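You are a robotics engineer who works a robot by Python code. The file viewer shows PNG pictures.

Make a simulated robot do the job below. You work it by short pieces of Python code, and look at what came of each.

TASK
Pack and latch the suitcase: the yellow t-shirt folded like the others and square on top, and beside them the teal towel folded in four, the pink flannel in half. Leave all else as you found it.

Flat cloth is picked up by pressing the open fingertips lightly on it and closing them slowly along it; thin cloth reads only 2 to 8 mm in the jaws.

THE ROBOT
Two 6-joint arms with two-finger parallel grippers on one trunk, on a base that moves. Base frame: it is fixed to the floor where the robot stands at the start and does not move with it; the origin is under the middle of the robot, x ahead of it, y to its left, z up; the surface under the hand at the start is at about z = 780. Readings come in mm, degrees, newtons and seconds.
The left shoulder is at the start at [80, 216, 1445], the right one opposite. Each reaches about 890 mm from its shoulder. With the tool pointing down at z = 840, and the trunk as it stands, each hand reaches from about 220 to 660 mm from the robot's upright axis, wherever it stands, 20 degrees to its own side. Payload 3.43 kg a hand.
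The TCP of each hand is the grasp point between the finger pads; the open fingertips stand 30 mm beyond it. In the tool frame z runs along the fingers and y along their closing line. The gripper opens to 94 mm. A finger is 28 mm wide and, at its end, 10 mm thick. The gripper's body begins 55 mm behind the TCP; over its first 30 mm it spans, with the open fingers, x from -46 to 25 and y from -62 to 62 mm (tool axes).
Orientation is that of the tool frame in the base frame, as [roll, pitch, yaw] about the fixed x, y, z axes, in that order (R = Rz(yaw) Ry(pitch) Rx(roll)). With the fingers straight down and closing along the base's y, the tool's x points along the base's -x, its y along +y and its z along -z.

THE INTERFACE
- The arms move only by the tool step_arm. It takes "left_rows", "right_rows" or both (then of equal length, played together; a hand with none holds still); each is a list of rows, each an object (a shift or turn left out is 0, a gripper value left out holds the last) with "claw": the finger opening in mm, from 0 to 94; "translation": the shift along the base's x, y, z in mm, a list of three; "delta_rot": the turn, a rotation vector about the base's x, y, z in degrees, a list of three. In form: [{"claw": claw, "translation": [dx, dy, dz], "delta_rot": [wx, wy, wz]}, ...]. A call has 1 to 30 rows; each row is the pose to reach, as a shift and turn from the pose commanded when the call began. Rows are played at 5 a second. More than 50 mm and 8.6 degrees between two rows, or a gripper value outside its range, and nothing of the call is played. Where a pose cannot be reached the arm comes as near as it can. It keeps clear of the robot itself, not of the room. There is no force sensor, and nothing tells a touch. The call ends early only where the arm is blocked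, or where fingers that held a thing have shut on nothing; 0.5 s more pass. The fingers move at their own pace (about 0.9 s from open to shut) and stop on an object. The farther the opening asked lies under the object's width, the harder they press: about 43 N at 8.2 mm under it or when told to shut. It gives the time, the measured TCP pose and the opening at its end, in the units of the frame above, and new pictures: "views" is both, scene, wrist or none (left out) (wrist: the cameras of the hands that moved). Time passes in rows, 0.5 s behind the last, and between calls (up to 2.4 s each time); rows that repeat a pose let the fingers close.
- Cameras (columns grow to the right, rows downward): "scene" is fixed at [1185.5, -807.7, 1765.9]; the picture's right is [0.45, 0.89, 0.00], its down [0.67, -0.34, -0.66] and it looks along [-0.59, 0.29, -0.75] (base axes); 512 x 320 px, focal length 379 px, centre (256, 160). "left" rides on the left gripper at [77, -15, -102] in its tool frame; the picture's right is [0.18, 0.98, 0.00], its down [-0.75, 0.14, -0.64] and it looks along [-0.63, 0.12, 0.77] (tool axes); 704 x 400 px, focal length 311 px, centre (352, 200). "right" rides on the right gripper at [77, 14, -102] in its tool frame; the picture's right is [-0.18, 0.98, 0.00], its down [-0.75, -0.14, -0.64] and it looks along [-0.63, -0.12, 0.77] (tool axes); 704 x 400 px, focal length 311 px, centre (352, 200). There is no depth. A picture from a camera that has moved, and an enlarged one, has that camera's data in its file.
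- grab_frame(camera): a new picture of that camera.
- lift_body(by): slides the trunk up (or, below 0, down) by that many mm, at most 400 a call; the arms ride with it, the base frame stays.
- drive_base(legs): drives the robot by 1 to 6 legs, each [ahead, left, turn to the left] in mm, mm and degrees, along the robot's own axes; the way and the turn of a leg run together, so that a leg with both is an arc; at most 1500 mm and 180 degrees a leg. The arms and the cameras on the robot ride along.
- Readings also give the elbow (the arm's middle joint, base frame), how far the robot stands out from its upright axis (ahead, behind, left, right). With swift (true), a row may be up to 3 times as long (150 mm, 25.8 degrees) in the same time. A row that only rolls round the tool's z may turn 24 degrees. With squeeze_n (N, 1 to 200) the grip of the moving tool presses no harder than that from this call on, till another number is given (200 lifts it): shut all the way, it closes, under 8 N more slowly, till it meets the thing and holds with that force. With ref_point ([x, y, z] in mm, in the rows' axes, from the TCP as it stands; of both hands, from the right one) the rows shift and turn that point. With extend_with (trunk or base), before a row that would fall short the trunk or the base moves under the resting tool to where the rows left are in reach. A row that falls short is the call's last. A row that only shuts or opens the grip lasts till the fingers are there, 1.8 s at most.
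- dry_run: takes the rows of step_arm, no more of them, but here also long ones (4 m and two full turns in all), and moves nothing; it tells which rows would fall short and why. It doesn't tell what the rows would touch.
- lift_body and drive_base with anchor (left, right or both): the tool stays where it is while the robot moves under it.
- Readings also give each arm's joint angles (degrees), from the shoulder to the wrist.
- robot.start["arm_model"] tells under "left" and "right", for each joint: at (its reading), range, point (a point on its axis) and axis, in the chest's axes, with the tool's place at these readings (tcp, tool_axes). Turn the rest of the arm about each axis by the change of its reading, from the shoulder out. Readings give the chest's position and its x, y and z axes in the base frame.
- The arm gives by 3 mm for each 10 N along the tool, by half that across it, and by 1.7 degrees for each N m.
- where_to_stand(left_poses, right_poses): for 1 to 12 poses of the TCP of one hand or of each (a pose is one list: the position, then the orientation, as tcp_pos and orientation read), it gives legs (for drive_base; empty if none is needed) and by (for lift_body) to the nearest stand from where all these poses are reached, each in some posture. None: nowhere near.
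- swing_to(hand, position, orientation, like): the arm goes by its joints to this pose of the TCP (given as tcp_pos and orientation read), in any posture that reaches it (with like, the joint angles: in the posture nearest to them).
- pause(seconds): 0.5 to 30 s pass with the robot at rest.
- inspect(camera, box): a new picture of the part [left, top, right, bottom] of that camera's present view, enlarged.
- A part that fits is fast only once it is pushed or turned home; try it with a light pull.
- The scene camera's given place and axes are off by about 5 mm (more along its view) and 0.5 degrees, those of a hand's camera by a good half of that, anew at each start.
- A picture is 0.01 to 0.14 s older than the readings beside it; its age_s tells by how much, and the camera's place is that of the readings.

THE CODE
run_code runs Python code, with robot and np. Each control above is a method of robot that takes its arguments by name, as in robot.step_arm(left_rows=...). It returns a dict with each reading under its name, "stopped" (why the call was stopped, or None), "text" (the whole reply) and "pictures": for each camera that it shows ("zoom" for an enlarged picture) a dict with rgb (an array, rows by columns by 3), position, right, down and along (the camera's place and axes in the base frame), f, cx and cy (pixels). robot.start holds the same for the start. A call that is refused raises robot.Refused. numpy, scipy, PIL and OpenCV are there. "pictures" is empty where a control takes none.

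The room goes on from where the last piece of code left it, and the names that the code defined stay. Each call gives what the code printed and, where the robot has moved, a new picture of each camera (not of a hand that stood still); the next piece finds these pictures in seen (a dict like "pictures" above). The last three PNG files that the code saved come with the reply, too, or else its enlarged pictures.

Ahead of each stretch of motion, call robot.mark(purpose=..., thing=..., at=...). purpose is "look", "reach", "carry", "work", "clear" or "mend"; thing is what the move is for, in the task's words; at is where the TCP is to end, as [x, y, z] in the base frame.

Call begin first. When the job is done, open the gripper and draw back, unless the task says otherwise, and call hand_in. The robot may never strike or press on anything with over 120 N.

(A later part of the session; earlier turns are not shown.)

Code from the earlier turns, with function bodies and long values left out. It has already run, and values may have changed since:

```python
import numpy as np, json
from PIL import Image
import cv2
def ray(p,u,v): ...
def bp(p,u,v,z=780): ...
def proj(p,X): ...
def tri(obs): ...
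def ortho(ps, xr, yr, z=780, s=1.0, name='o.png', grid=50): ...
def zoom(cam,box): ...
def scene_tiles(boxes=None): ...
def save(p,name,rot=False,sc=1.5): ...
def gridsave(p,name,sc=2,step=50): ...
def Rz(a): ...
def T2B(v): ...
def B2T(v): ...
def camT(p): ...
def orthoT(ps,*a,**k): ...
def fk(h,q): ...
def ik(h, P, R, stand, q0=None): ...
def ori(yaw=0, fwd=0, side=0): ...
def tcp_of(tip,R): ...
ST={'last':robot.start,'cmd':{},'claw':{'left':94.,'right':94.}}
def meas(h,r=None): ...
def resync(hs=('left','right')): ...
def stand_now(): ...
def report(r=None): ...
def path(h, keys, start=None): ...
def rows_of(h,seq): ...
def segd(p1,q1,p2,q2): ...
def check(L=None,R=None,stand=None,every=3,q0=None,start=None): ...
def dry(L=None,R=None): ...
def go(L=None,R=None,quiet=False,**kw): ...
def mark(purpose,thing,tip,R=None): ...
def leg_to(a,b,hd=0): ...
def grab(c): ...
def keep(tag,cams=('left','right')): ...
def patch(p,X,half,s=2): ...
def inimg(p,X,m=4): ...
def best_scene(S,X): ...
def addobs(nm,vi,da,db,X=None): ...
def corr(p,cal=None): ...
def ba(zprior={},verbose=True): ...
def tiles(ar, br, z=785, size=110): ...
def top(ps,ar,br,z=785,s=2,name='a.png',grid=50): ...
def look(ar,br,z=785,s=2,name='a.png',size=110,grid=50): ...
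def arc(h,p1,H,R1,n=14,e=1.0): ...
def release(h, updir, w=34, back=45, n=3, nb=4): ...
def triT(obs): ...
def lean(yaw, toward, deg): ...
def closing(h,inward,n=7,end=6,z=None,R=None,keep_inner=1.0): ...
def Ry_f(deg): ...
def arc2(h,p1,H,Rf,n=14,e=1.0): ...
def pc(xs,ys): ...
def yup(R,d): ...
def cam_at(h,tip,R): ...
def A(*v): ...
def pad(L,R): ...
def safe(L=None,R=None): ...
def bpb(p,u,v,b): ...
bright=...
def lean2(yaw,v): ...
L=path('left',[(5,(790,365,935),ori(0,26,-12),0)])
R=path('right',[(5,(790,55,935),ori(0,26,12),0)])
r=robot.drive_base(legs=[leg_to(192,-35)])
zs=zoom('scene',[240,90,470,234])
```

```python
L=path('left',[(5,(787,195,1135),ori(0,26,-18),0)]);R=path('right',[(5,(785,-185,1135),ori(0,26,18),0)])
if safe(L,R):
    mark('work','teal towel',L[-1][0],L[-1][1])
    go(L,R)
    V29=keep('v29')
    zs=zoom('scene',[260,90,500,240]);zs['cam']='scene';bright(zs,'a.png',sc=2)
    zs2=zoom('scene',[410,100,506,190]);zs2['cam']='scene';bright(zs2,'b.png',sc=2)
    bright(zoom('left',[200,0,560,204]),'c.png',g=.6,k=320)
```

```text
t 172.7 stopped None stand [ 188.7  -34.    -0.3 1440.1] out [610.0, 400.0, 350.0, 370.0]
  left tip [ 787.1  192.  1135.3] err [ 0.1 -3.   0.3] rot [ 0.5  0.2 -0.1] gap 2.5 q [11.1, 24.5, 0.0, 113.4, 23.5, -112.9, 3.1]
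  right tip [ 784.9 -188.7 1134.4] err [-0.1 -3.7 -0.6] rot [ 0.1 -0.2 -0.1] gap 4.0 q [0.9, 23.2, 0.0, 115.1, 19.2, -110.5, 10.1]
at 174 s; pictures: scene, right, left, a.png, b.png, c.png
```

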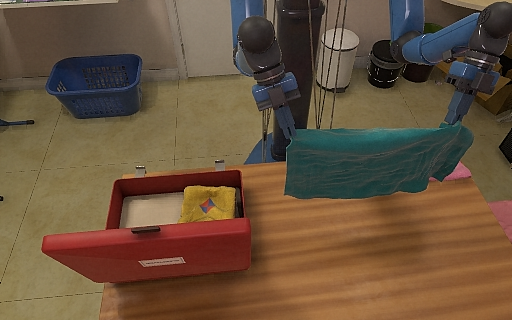

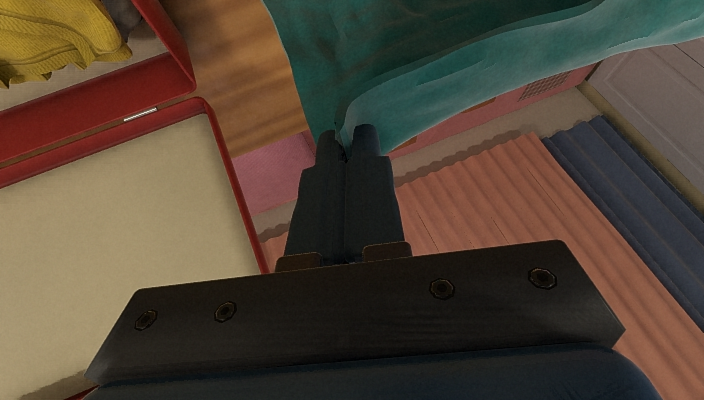

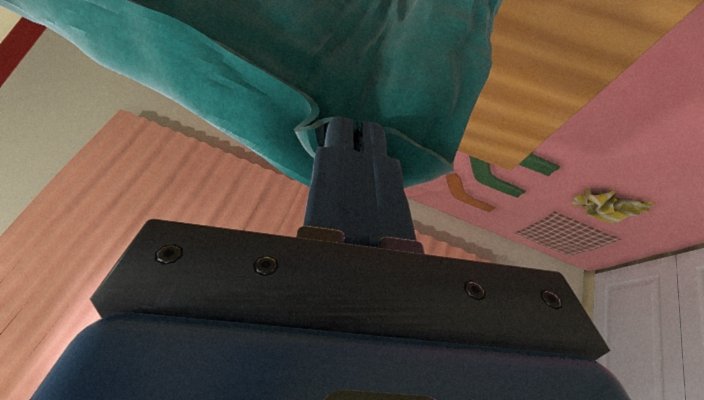

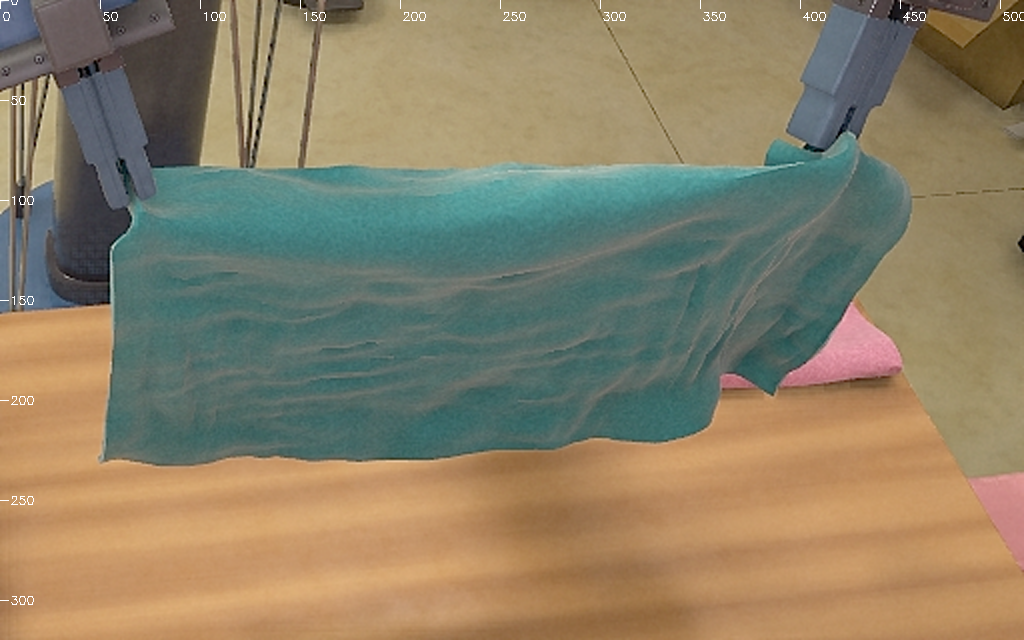

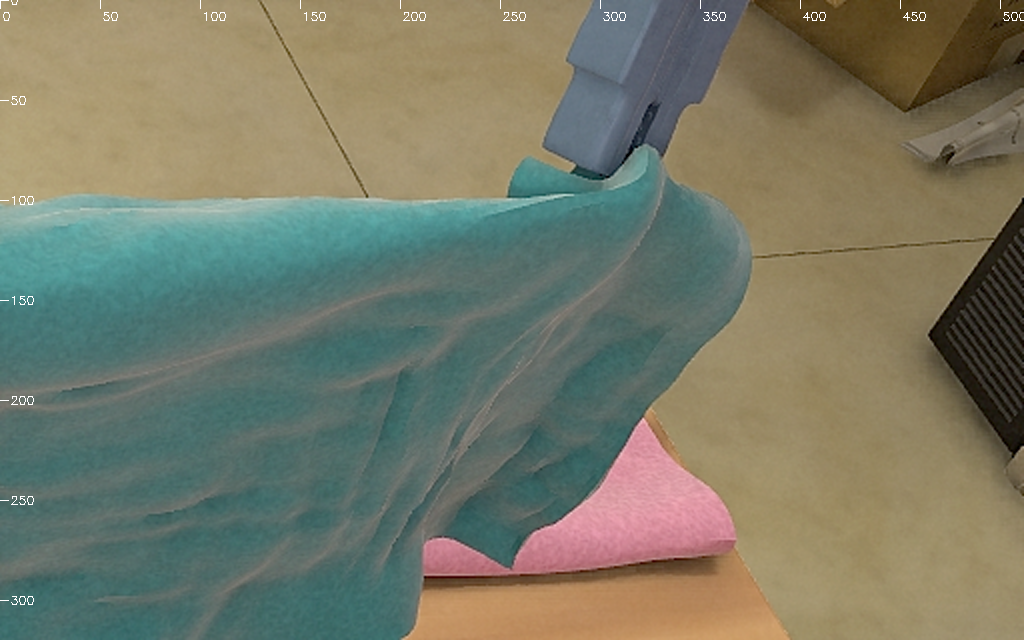

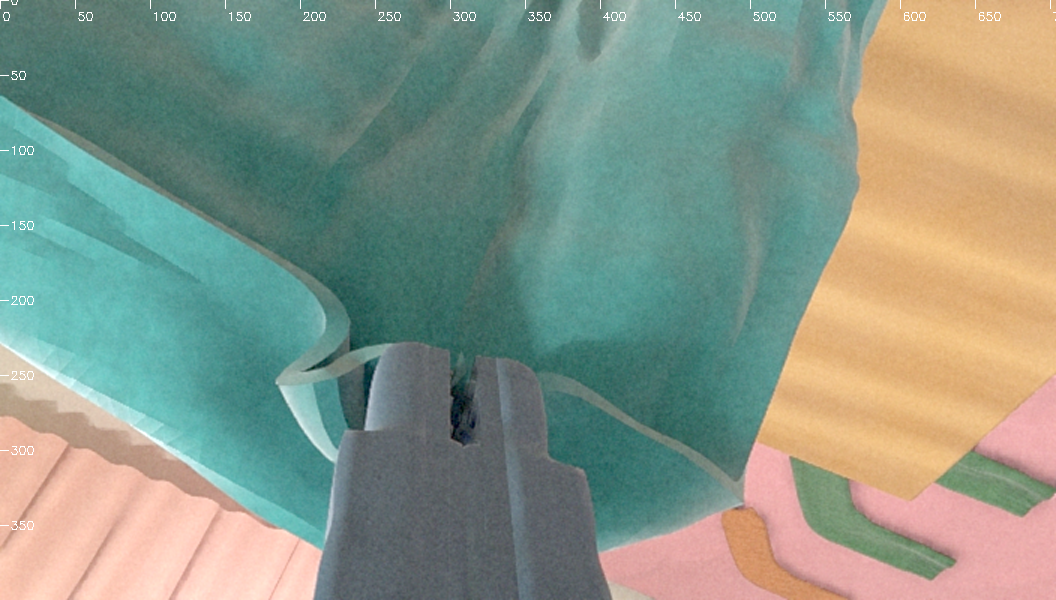

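```python
def bpa(p,u,v,a):
    o,d=ray(camT(corr(p)),u,v);return np.round(o+d*(a-o[0])/d[0])
for a_ in (760,790,820): print(a_,[bpa(zs,u,v,a_) for u,v in [(52,230),(200,229),(350,215),(387,197),(455,98),(383,72),(57,120)]])
def vert(ps,a,br,zr_,s=2,name='a.png'):
    H=int((zr_[1]-zr_[0])*s);W=int((br[1]-br[0])*s)
    zz=zr_[1]-(np.arange(H)+.5)/s;bb=br[1]-(np.arange(W)+.5)/s
    Z,B=np.meshgrid(zz,bb,indexing='ij');P=np.stack([np.full_like(Z,a),B,Z],-1)
    uv=proj(camT(corr(ps)),P).astype(np.float32)-.5
    im=cv2.remap(np.ascontiguousarray(ps['rgb']),uv[...,0],uv[...,1],cv2.INTER_CUBIC)
    for z_ in range(int(np.ceil(zr_[0]/50))*50,zr_[1],50): r_=int((zr_[1]-z_)*s);cv2.line(im,(0,r_),(15,r_),(255,255,255),1);cv2.putText(im,str(z_),(17,r_+4),0,.4,(255,255,255),1)
    for b_ in range(int(np.ceil(br[0]/50))*50,br[1],50): c_=int((br[1]-b_)*s);cv2.line(im,(c_,0),(c_,15),(255,255,255),1);cv2.putText(im,str(b_),(c_+2,26),0,.4,(255,255,255),1)
    Image.fromarray(im).save(name)
vert(zs,795,(-260,340),(780,1200),s=1.8)
gridsave(V29['left'],'b.png',1.5)
```

```text
760 [array([ 760., -185.,  854.]), array([760.,  27., 825.]), array([760., 245., 826.]), array([760., 286., 863.]), array([ 760.,  298., 1057.]), array([ 760.,  187., 1112.]), array([ 760., -191., 1074.])]
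790 [array([ 790., -192.,  897.]), array([790.,  10., 869.]), array([790., 218., 871.]), array([790., 257., 905.]), array([ 790.,  268., 1090.]), array([ 790.,  162., 1142.]), array([ 790., -198., 1106.])]
820 [array([ 820., -199.,  940.]), array([820.,  -7., 913.]), array([820., 190., 915.]), array([820., 227., 948.]), array([ 820.,  238., 1124.]), array([ 820.,  138., 1173.]), array([ 820., -204., 1139.])]
at 174 s; pictures: a.png, b.png
```

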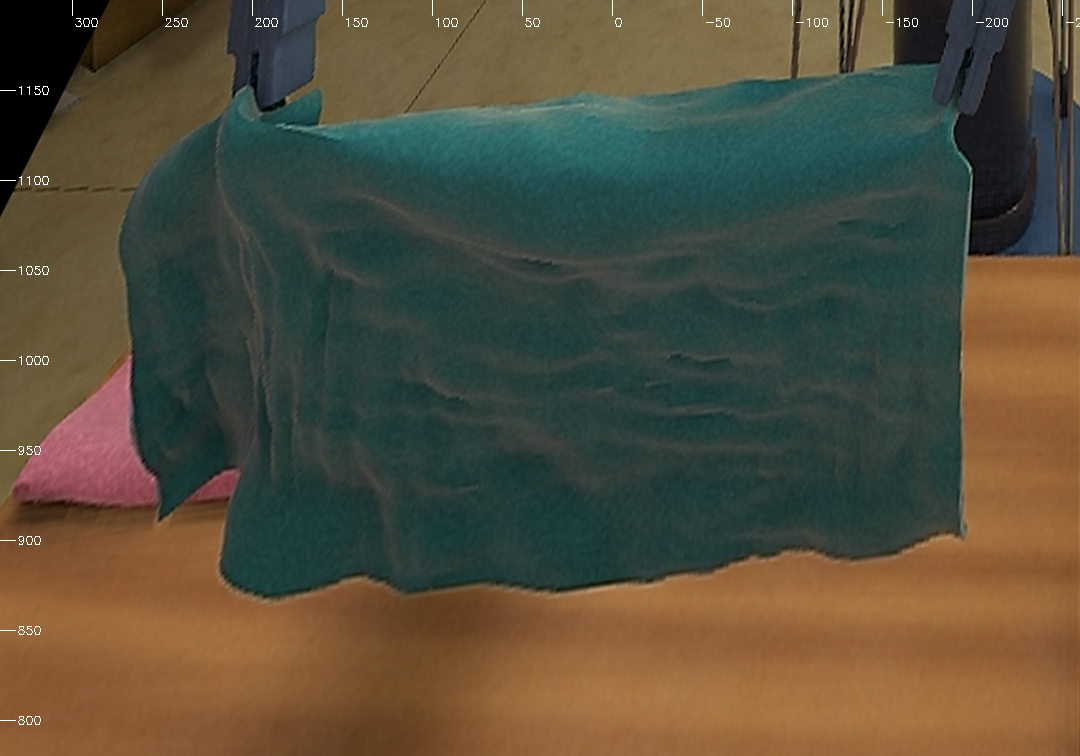

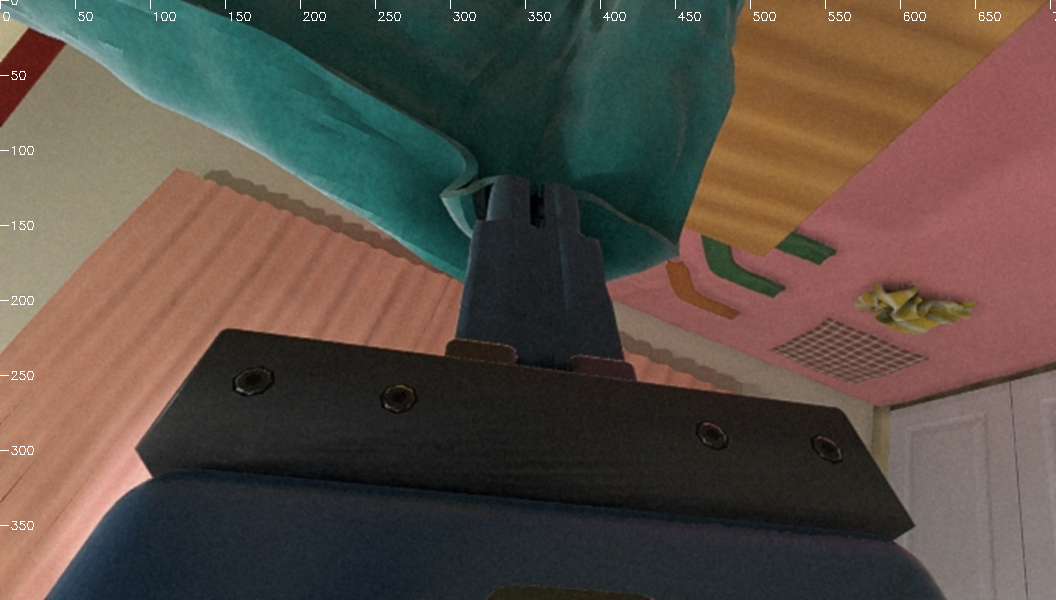

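```python
resync()
def two(keys,bl,br,sd=14):
    return (path('left',[(n,(a,bl,z),ori(0,f,-sd),0) for n,a,z,f in keys]),path('right',[(n,(a,br,z),ori(0,f,sd),0) for n,a,z,f in keys]))
L,R=two([(7,1000,1085,45),(3,1010,1035,45),(5,900,935,38),(5,790,840,26),(3,742,800,18)],190,-188)
check(L,R,every=0)
if safe(L,R):
    mark('work','teal towel',L[-1][0],L[-1][1])
    go(L,R)
    V30=keep('v30')
    TS=look((660,1080),(-280,380),z=786,s=1.6,name='a.png')
```

```text
left rows 23 max step [46.2  2.8] unreached [] qmin [   6.    9.   58.   18. -106.  -13.] qmax [ 10.  40. 105.  22. -55.   1.] max dq 8.0
right rows 23 max step [46.7  2.7] unreached [] qmin [  -1.    9.   58.   13. -104.   -3.] qmax [  0.  39. 106.  18. -53.   8.] max dq 8.0
arm axis clearance 378
t 180.1 stopped None stand [ 188.4  -34.3   -0.3 1440.1] out [570.0, 400.0, 340.0, 370.0]
  left tip [741.3 189.7 800.1] err [-0.7 -0.3  0.1] rot [-0.4 -0.2 -0. ] gap 2.5 q [9.8, 9.0, 0.0, 74.7, 18.3, -68.6, -13.9]
  right tip [ 741.3 -187.6  800.1] err [-0.7  0.4  0.1] rot [0.1 0.4 0.2] gap 4.0 q [-1.2, 8.8, 0.0, 75.1, 15.0, -66.5, -3.2]
at 180 s; pictures: scene, right, left, a.png
```

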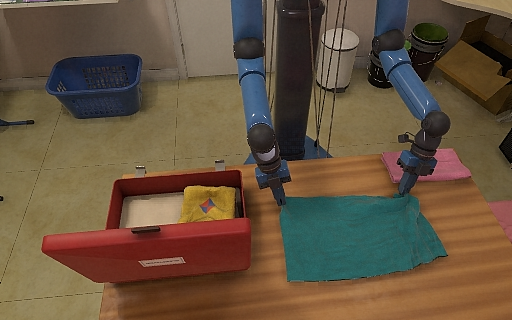

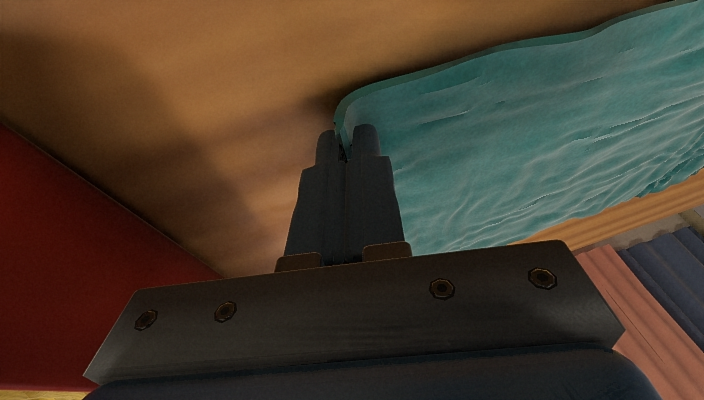

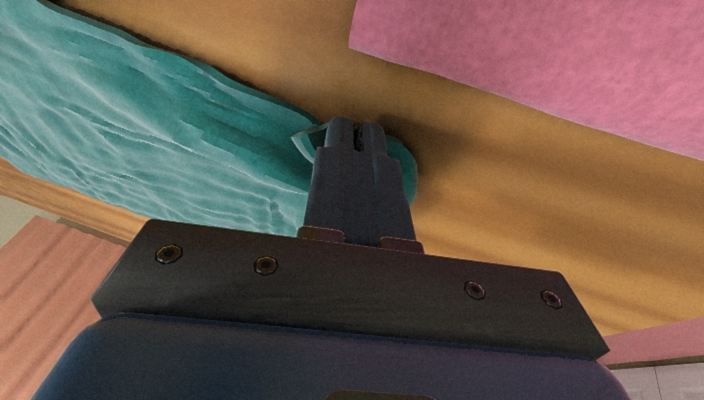

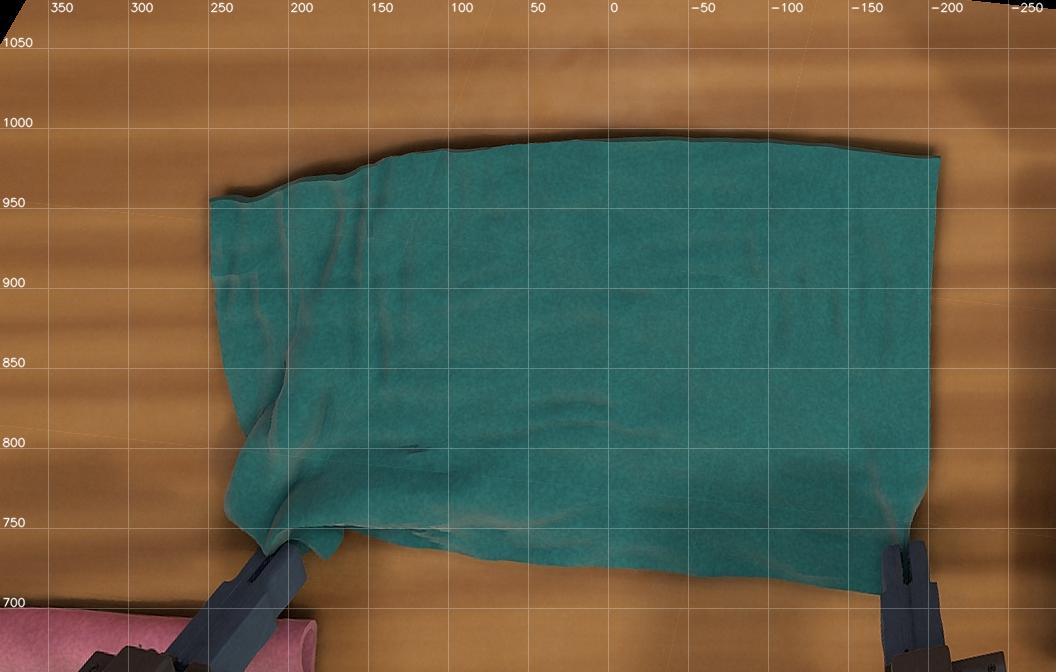

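```python
pL,RLe=ST['cmd']['left'];pR,RRe=ST['cmd']['right']
L=path('left',[(1,pL+[0,0,-4],RLe,14),(3,pL+[-3,14,0],ori(0,16,-8),50),(7,(715,215,880),ori(-52,8,0),50)],start=(pL,RLe,3))
R=path('right',[(1,pR+[0,0,-6],RRe,14),(3,pR+[0,-20,-2],ori(0,14,8),46),(7,(715,-195,880),ori(52,6,0),46)],start=(pR,RRe,4))
check(L,R,every=0)
if safe(L,R):
    mark('clear','teal towel',L[-1][0],L[-1][1])
    go(L,R)
    V31=keep('v31')
    TS=look((660,1080),(-280,380),z=786,s=1.6,name='a.png')
    bright(zoom('scene',[385,180,455,224]),'b.png',sc=2)
```

```text
left rows 11 max step [18.4  7.7] unreached [] qmin [  5.   9.  74.   1. -93. -57.] qmax [ 10.  10.  92.  18. -68. -10.] max dq 7.0
right rows 11 max step [20.   7.6] unreached [] qmin [ -8.   9.  73.  -1. -95. -45.] qmax [ -1.  12.  89.  15. -65.  -0.] max dq 7.0
arm axis clearance 378
t 182.8 stopped None stand [ 188.7  -34.3   -0.3 1440.1] out [570.0, 400.0, 340.0, 370.0]
  left tip [714.3 213.9 880.4] err [-0.7 -1.1  0.4] rot [-0.5  0.3 -0.1] gap 50.4 q [5.2, 9.4, 0.0, 91.7, 1.1, -93.4, -56.7]
  right tip [ 714.7 -194.5  880.4] err [-0.3  0.5  0.4] rot [0.2 0.4 0.1] gap 45.7 q [-7.8, 11.6, 0.0, 89.0, -0.6, -95.0, -44.7]
at 183 s; pictures: scene, right, left, a.png, b.png
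```

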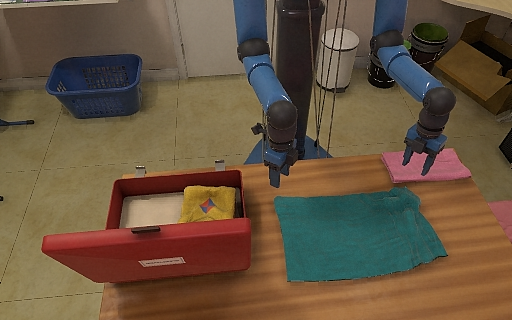

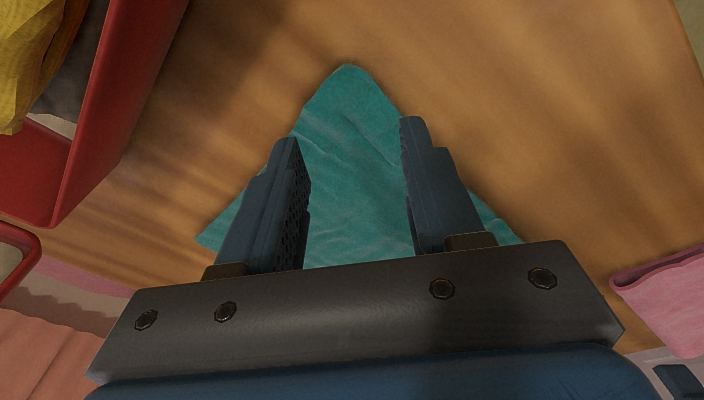

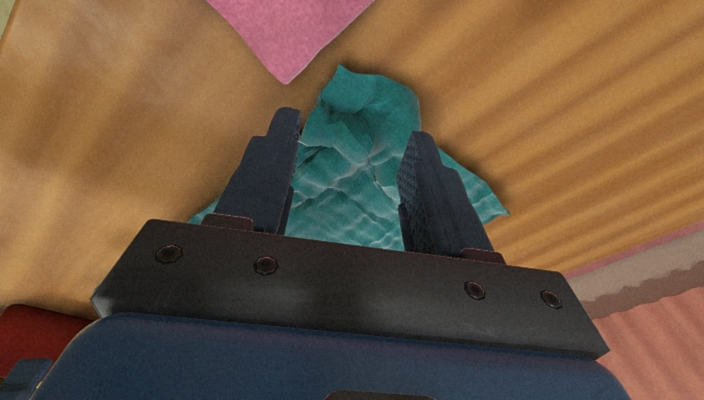

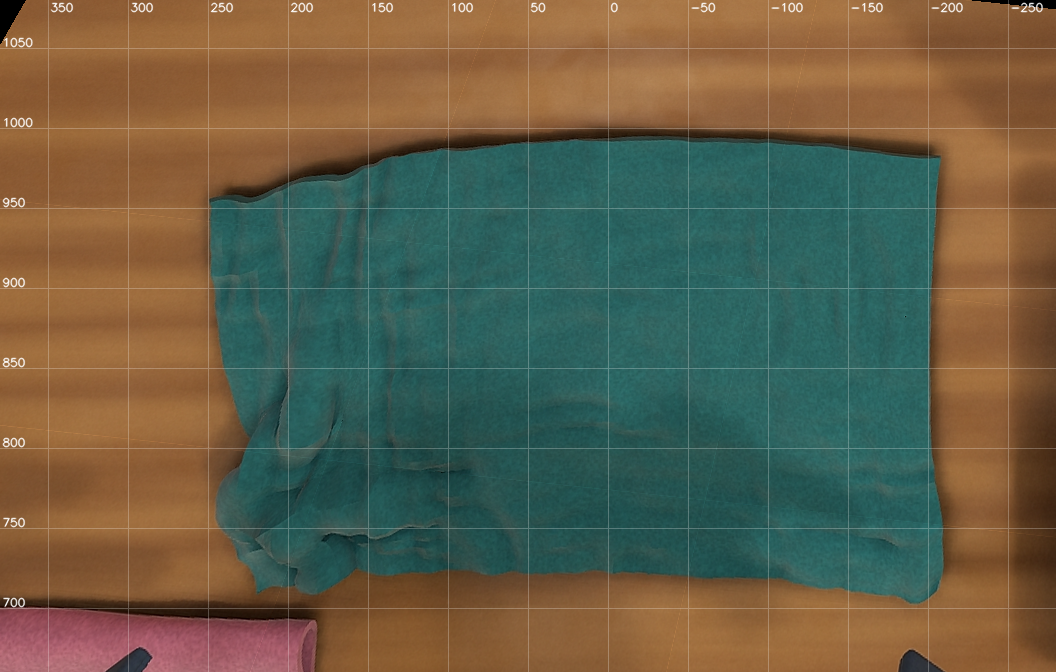

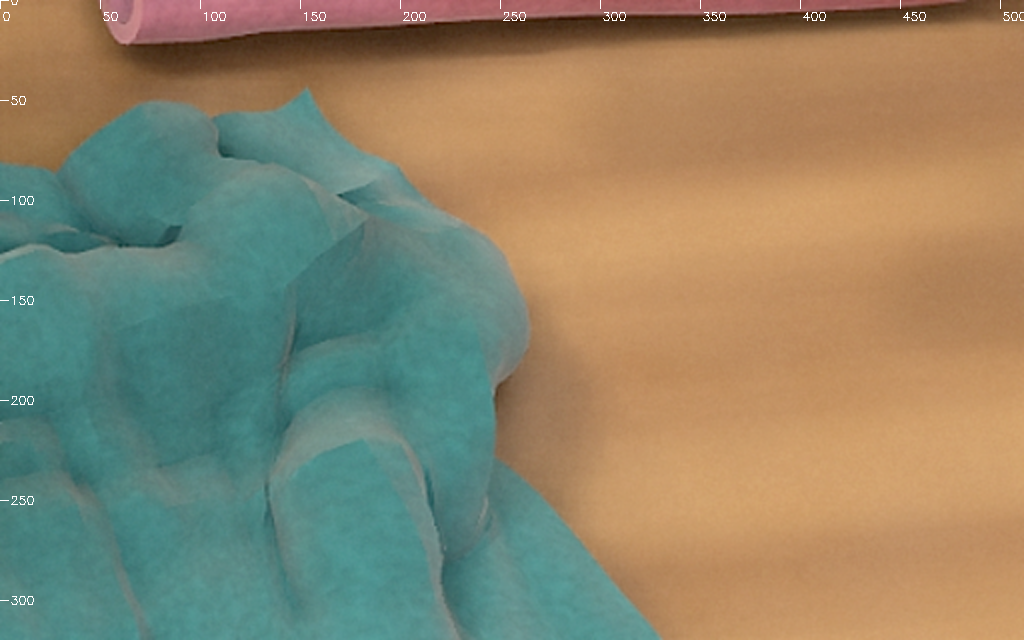

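```python
zl=zoom('left',[260,40,480,165]);zl['cam']='left';bright(zl,'a.png')
zr=zoom('right',[260,40,480,165]);zr['cam']='right'
a=top([V31['left'],zl],(670,830),(130,290),z=788,s=3.2,name='b.png',grid=25)
b=top([V31['right'],zr],(670,830),(-250,-90),z=786,s=3.2,name='b.png',grid=25)
Image.fromarray(np.clip((np.hstack([a,b])/255.)**.7*290,0,255).astype(np.uint8)).save('b.png')
```

```text
at 183 s; pictures: a.png, b.png
```

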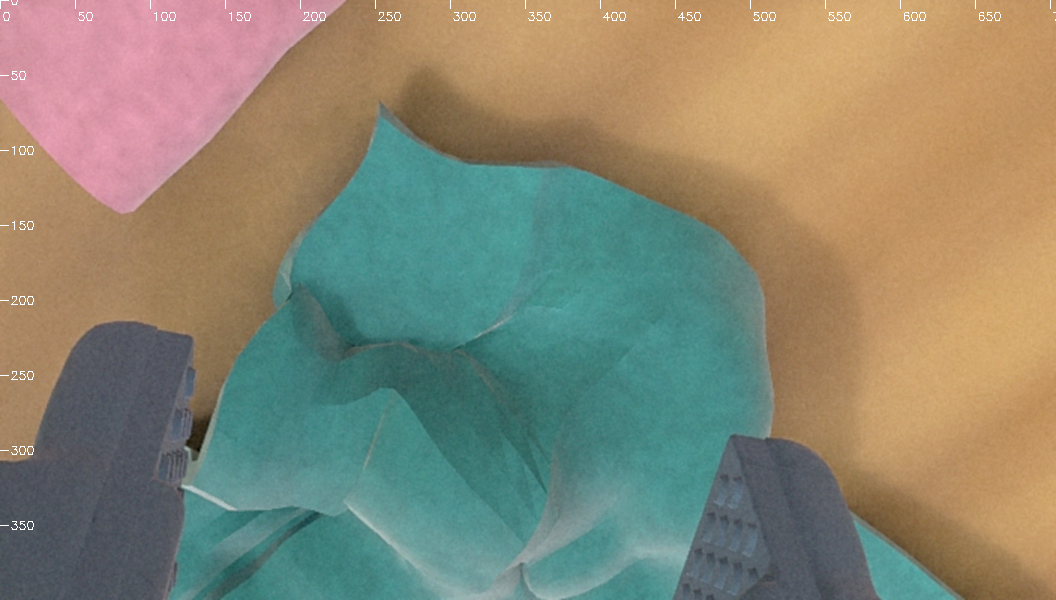

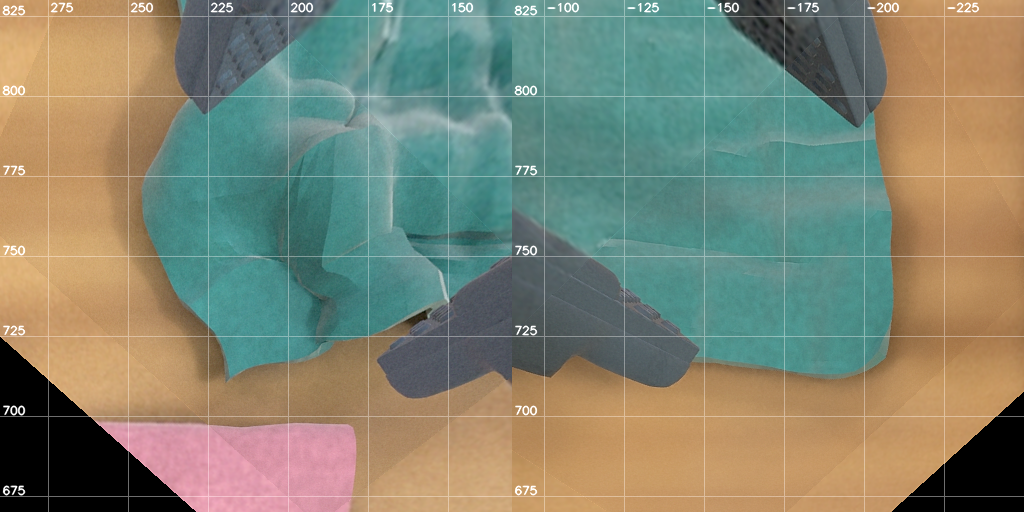

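```python
nB=A(.95,.31,0)
RL=lean(-72,nB,4);RR_=ori(90,4)
L=path('left',[(5,(730,212,890),RL,40)]);R=path('right',[(5,(728,-191,890),RR_,42)])
if safe(L,R):
    mark('reach','teal towel',(730,212,782))
    go(L,R,quiet=True)
    r=robot.lift_body(by=-80);ST['last']=r;resync()
    L=path('left',[(2,(730,212,786),RL,40),(1,(730,212,781),RL,40)]);R=path('right',[(2,(728,-191,786),RR_,42),(1,(728,-191,781),RR_,42)])
    go(L,R)
    bright(zoom('right',[235,60,495,208]),'a.png');bright(zoom('left',[235,60,495,208]),'b.png')
```

```text
t 187.0 stopped None stand [ 186.9  -34.6   -0.3 1360.7] out [590.0, 400.0, 340.0, 370.0]
  left tip [729.9 211.7 784.1] err [-0.1 -0.3  3.1] rot [ 0.1 -0.2  0.1] gap 39.2 q [3.6, 14.4, 0.0, 82.0, -1.1, -92.5, -75.2]
  right tip [ 727.4 -191.5  782.6] err [-0.6 -0.5  1.6] rot [-0.2 -0.1 -0.1] gap 42.8 q [-8.0, 14.9, 0.0, 81.1, -0.8, -92.1, -82.3]
at 187 s; pictures: scene, right, left, a.png, b.png
```

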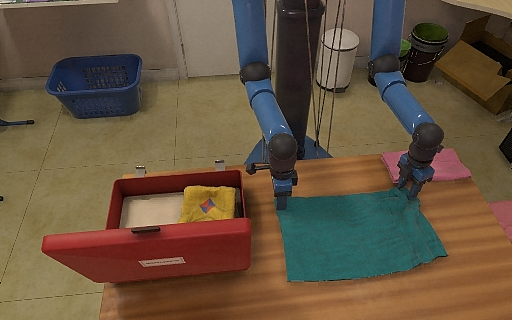

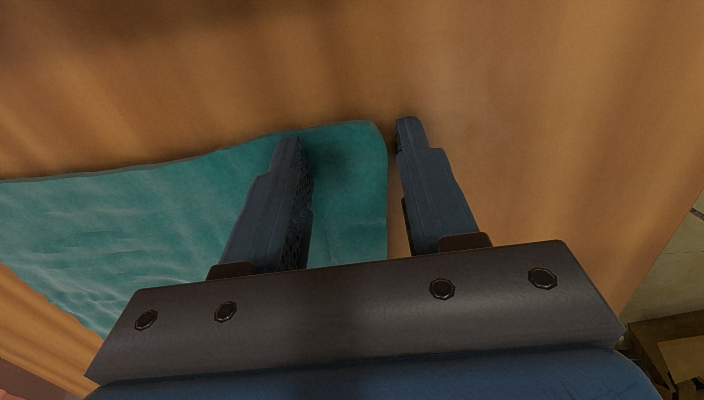

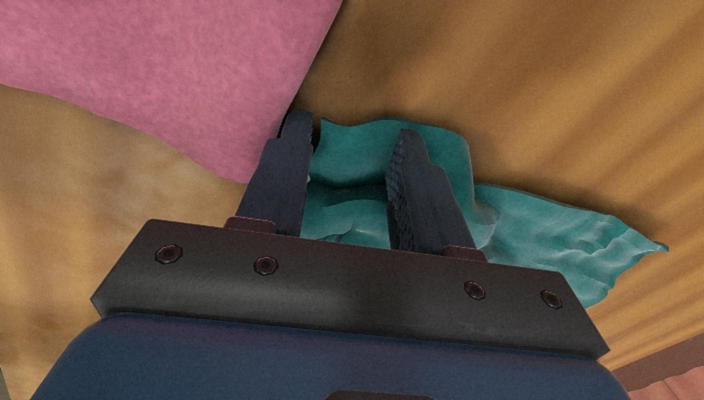

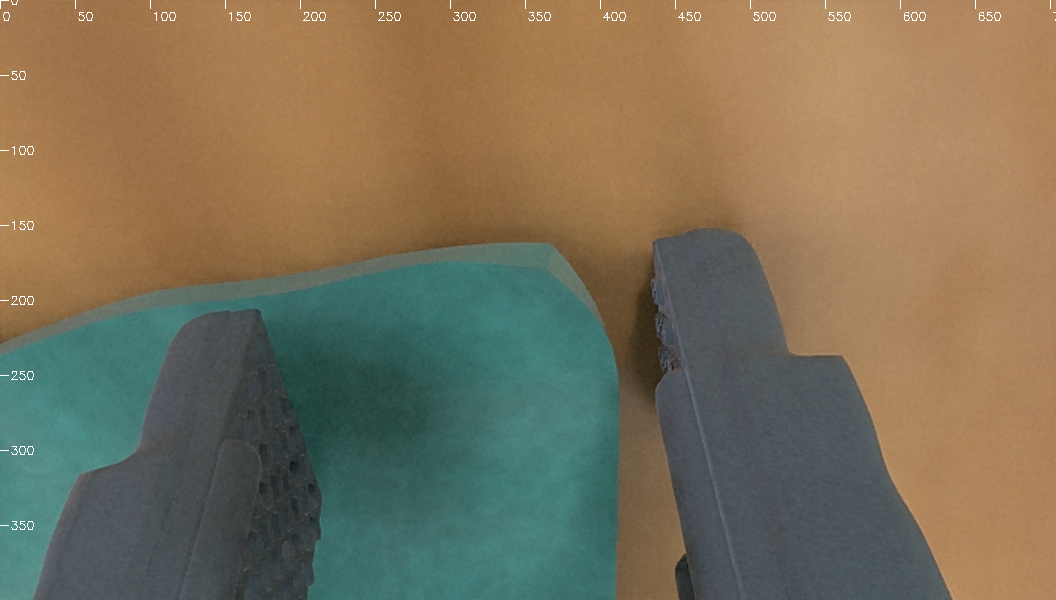

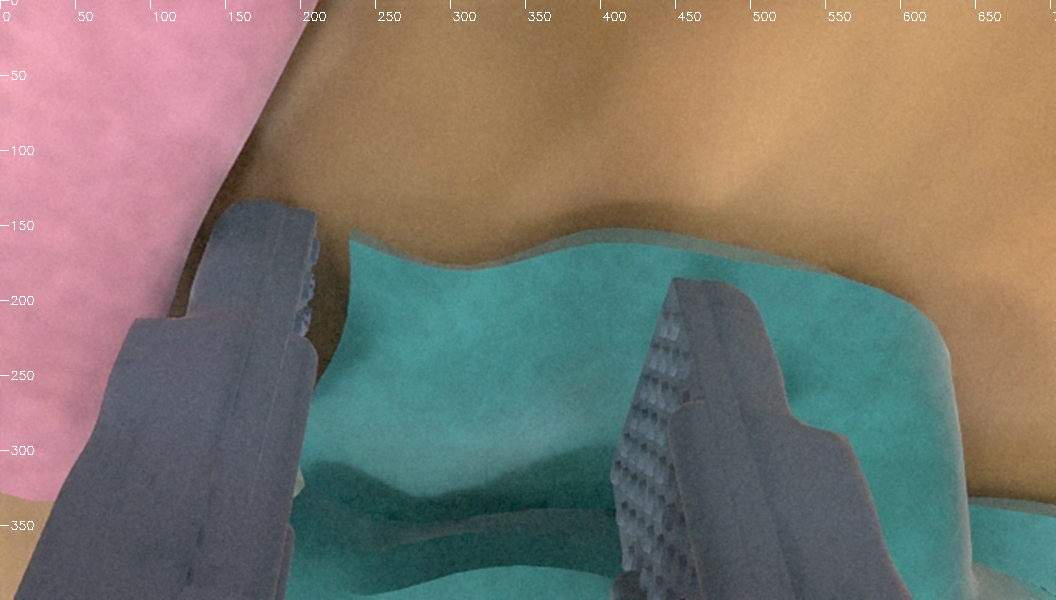

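```python
mark('work','teal towel',(690,238,850))
L=closing('left',nB,n=6,end=6,z=781,keep_inner=.7);R=closing('right',(1,0,0),n=6,end=6,z=780.3,keep_inner=.9)
r=go(L,R,squeeze_n=40)
if r['left_finger_gap']>2.5 and r['right_finger_gap']>2.5:
    L=path('left',[(3,(738,222,815),ori(-80,8),0),(4,(705,240,850),ori(-90,18),0)]);R=path('right',[(3,(738,-191,815),ori(90,8),0),(4,(705,-191,850),ori(90,18),0)])
    if safe(L,R):
        go(L,R)
        V32=keep('v32')
        bright(zoom('scene',[260,160,470,291]),'a.png',sc=2)
        bright(zoom('left',[200,20,620,258]),'b.png')
```

```text
t 189.4 stopped None stand [ 186.4  -34.5   -0.3 1360.4] out [600.0, 400.0, 350.0, 370.0]
  left tip [739.8 215.1 783.5] err [-1.5 -0.6  2.5] rot [-0.3 -0.2 -0.1] gap 6.5 q [4.1, 16.2, 0.0, 79.4, -0.7, -91.6, -75.9]
  right tip [ 742.8 -191.5  783.1] err [-1.4 -0.5  2.8] rot [ 0.1 -0.  -0.1] gap 6.8 q [-7.6, 17.6, 0.0, 77.3, -0.4, -91.1, -82.7]
t 191.3 stopped None stand [ 188.9  -34.4   -0.3 1360.5] out [540.0, 400.0, 380.0, 370.0]
  left tip [704.6 239.9 849.5] err [-0.4 -0.1 -0.5] rot [-0.1  0.1 -0. ] gap 5.8 q [9.7, 3.0, 0.0, 106.8, 2.9, -92.1, -98.8]
  right tip [ 703.8 -191.7  849.6] err [-1.2 -0.7 -0.4] rot [-0.3  0.2 -0.2] gap 4.3 q [-9.7, 3.3, 0.0, 106.5, -3.2, -92.2, -81.1]
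at 192 s; pictures: scene, right, left, a.png, b.png
```

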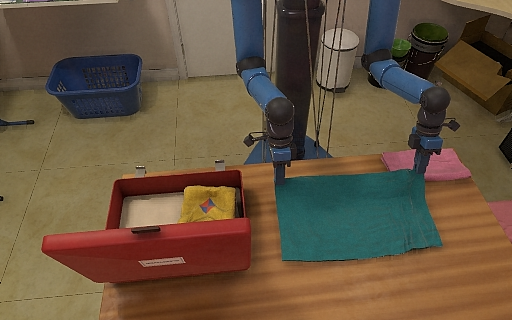

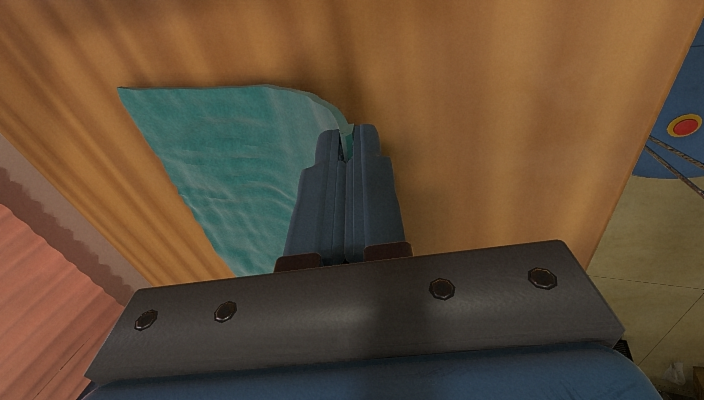

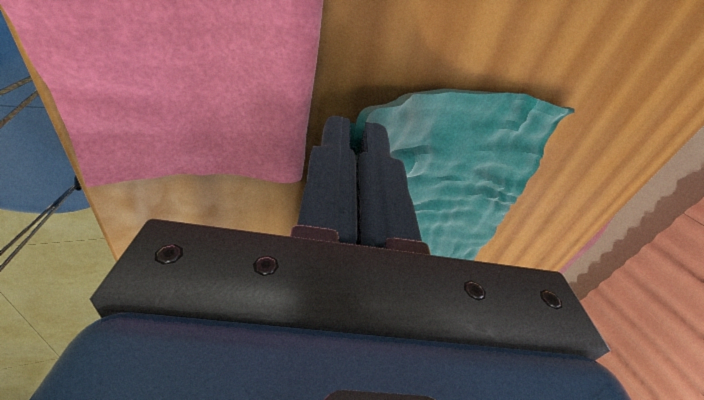

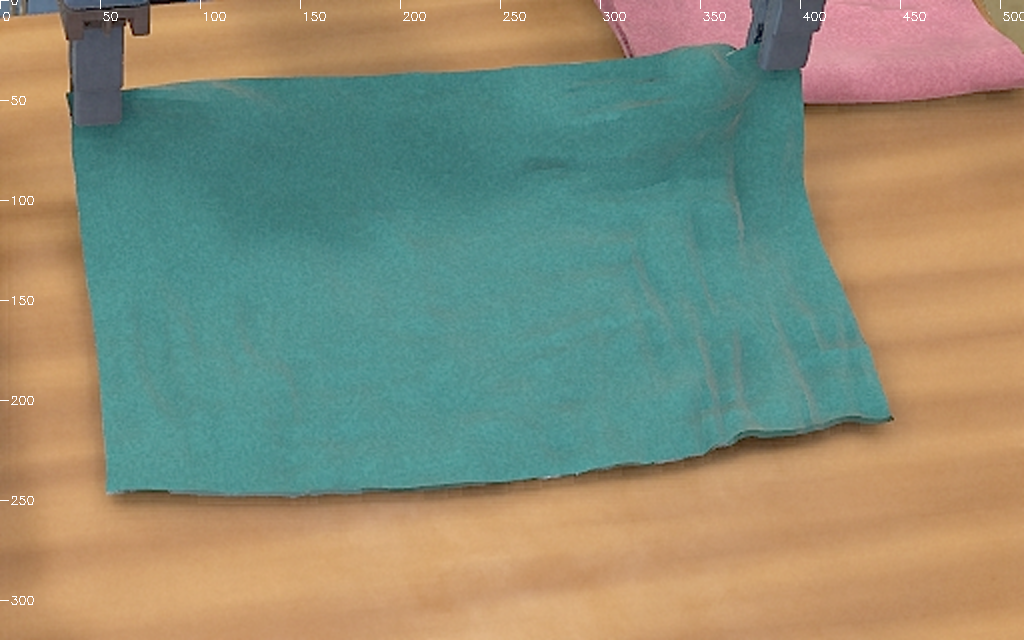

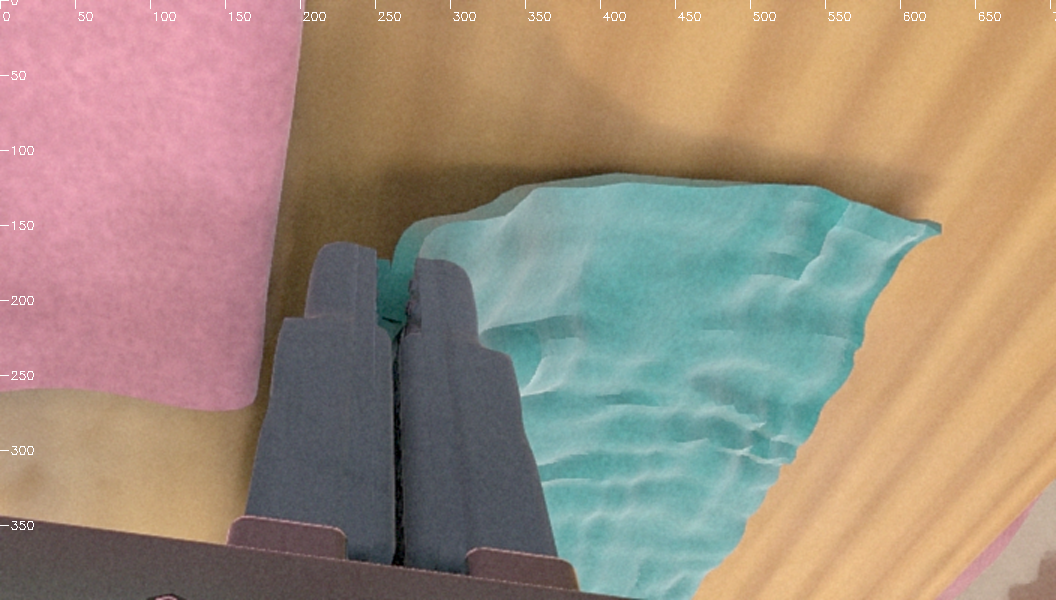

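```python
L=path('left',[(6,(678,243,895),ori(-90,20),0)]);R=path('right',[(6,(672,-192,895),ori(90,20),0)])
if safe(L,R):
    go(L,R)
    V33=keep('v33')
    TS=look((660,960),(-280,340),z=785,s=1.8,name='a.png',grid=25)
```

```text
t 193.4 stopped None stand [ 188.2  -34.3   -0.3 1360.5] out [500.0, 400.0, 380.0, 370.0]
  left tip [676.8 242.7 895. ] err [-1.2 -0.3 -0. ] rot [-0.   0.2  0.1] gap 5.8 q [11.0, -0.1, 0.0, 118.4, 3.6, -98.8, -99.4]
  right tip [ 670.5 -192.7  894.5] err [-1.5 -0.7 -0.5] rot [-0.2  0.4  0.2] gap 4.3 q [-10.5, -0.7, 0.0, 119.0, -3.6, -99.0, -81.2]
at 194 s; pictures: scene, right, left, a.png
```

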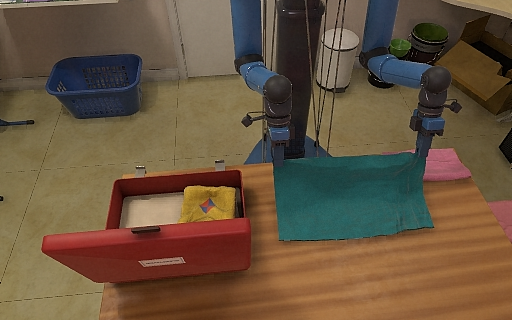

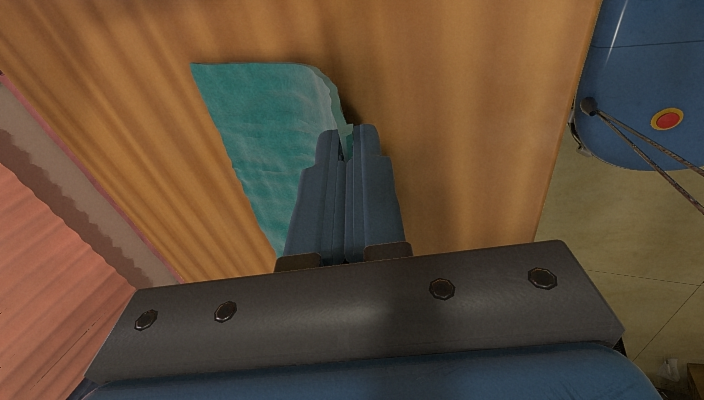

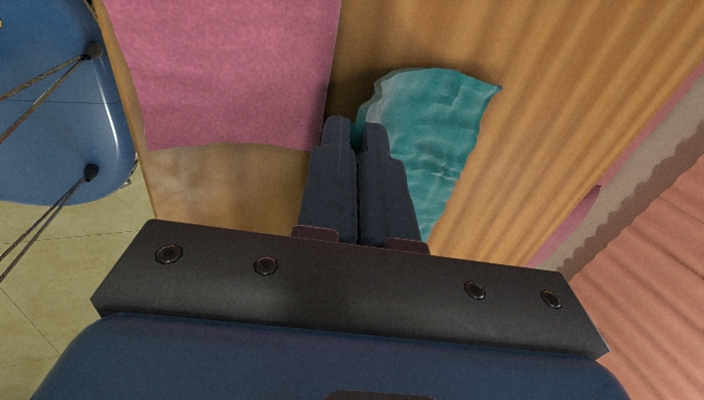

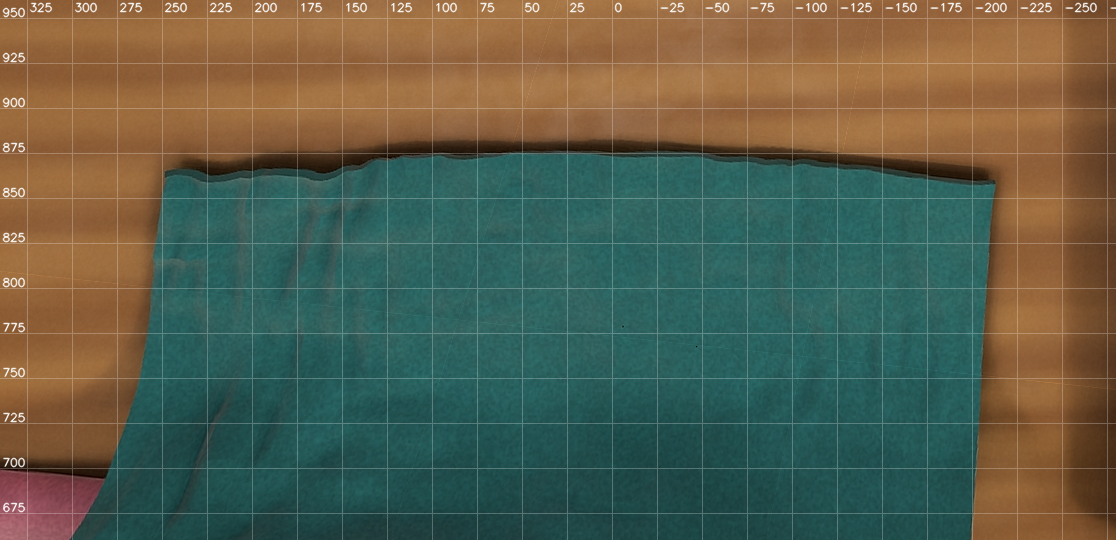

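```python
sc=TS[0]
def fromtop(p,a,b,z): 
    u,v=proj(camT(corr(p)),(a,b,z));return (p,u,v)
print(triT([fromtop(sc,859,-213,785),(V33['right'],191.5,64)]),triT([fromtop(sc,864,248,785),(V33['left'],502,88)]))
L=path('left',[(4,(735,241,892),ori(-90,12),0),(4,(800,239,858),ori(-90,2),0),(4,(836,238,800),ori(-90,-5),0)])
R=path('right',[(4,(730,-194,892),ori(90,12),0),(4,(797,-196,858),ori(90,2),0),(4,(833,-197,800),ori(90,-5),0)])
check(L,R,every=0)
if safe(L,R):
    mark('work','teal towel',L[-1][0],L[-1][1])
    go(L,R)
    V34=keep('v34')
    bright(zoom('right',[200,30,520,212]),'a.png');bright(zoom('left',[200,30,520,212]),'b.png')
    TS=look((660,960),(-280,340),z=788,s=1.8,name='c.png',grid=25)
```

```text
(array([ 860.80136415, -212.27836526,  788.66555909]), [array([ 0.4, -0.1]), array([-0.6, -1.4])]) (array([868.51584233, 244.05214448, 792.87807668]), [array([0.3, 0.1]), array([-0.7,  0.5])])
left rows 12 max step [21.   2.5] unreached [] qmin [   6.    3.   32.   -0. -104.  -99.] qmax [ 10.  46. 115.   3. -83. -95.] max dq 15.0
right rows 12 max step [21.5  2.5] unreached [] qmin [ -10.    3.   32.   -3. -105.  -85.] qmax [ -6.  46. 116.   0. -83. -82.] max dq 14.0
arm axis clearance 427
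t 197.3 stopped None stand [ 188.4  -34.2   -0.3 1360.5] out [710.0, 400.0, 380.0, 370.0]
  left tip [835.7 237.9 800. ] err [-0.3 -0.1  0. ] rot [-0.1 -0.1  0.1] gap 5.8 q [5.9, 45.6, 0.0, 33.0, -0.3, -83.5, -95.5]
  right tip [ 833.  -197.2  799.1] err [ 0.  -0.2 -0.9] rot [ 0.2 -0.3  0.1] gap 4.3 q [-5.4, 45.1, 0.0, 33.7, 0.6, -83.5, -85.1]
at 197 s; pictures: scene, right, left, a.png, b.png, c.png
```

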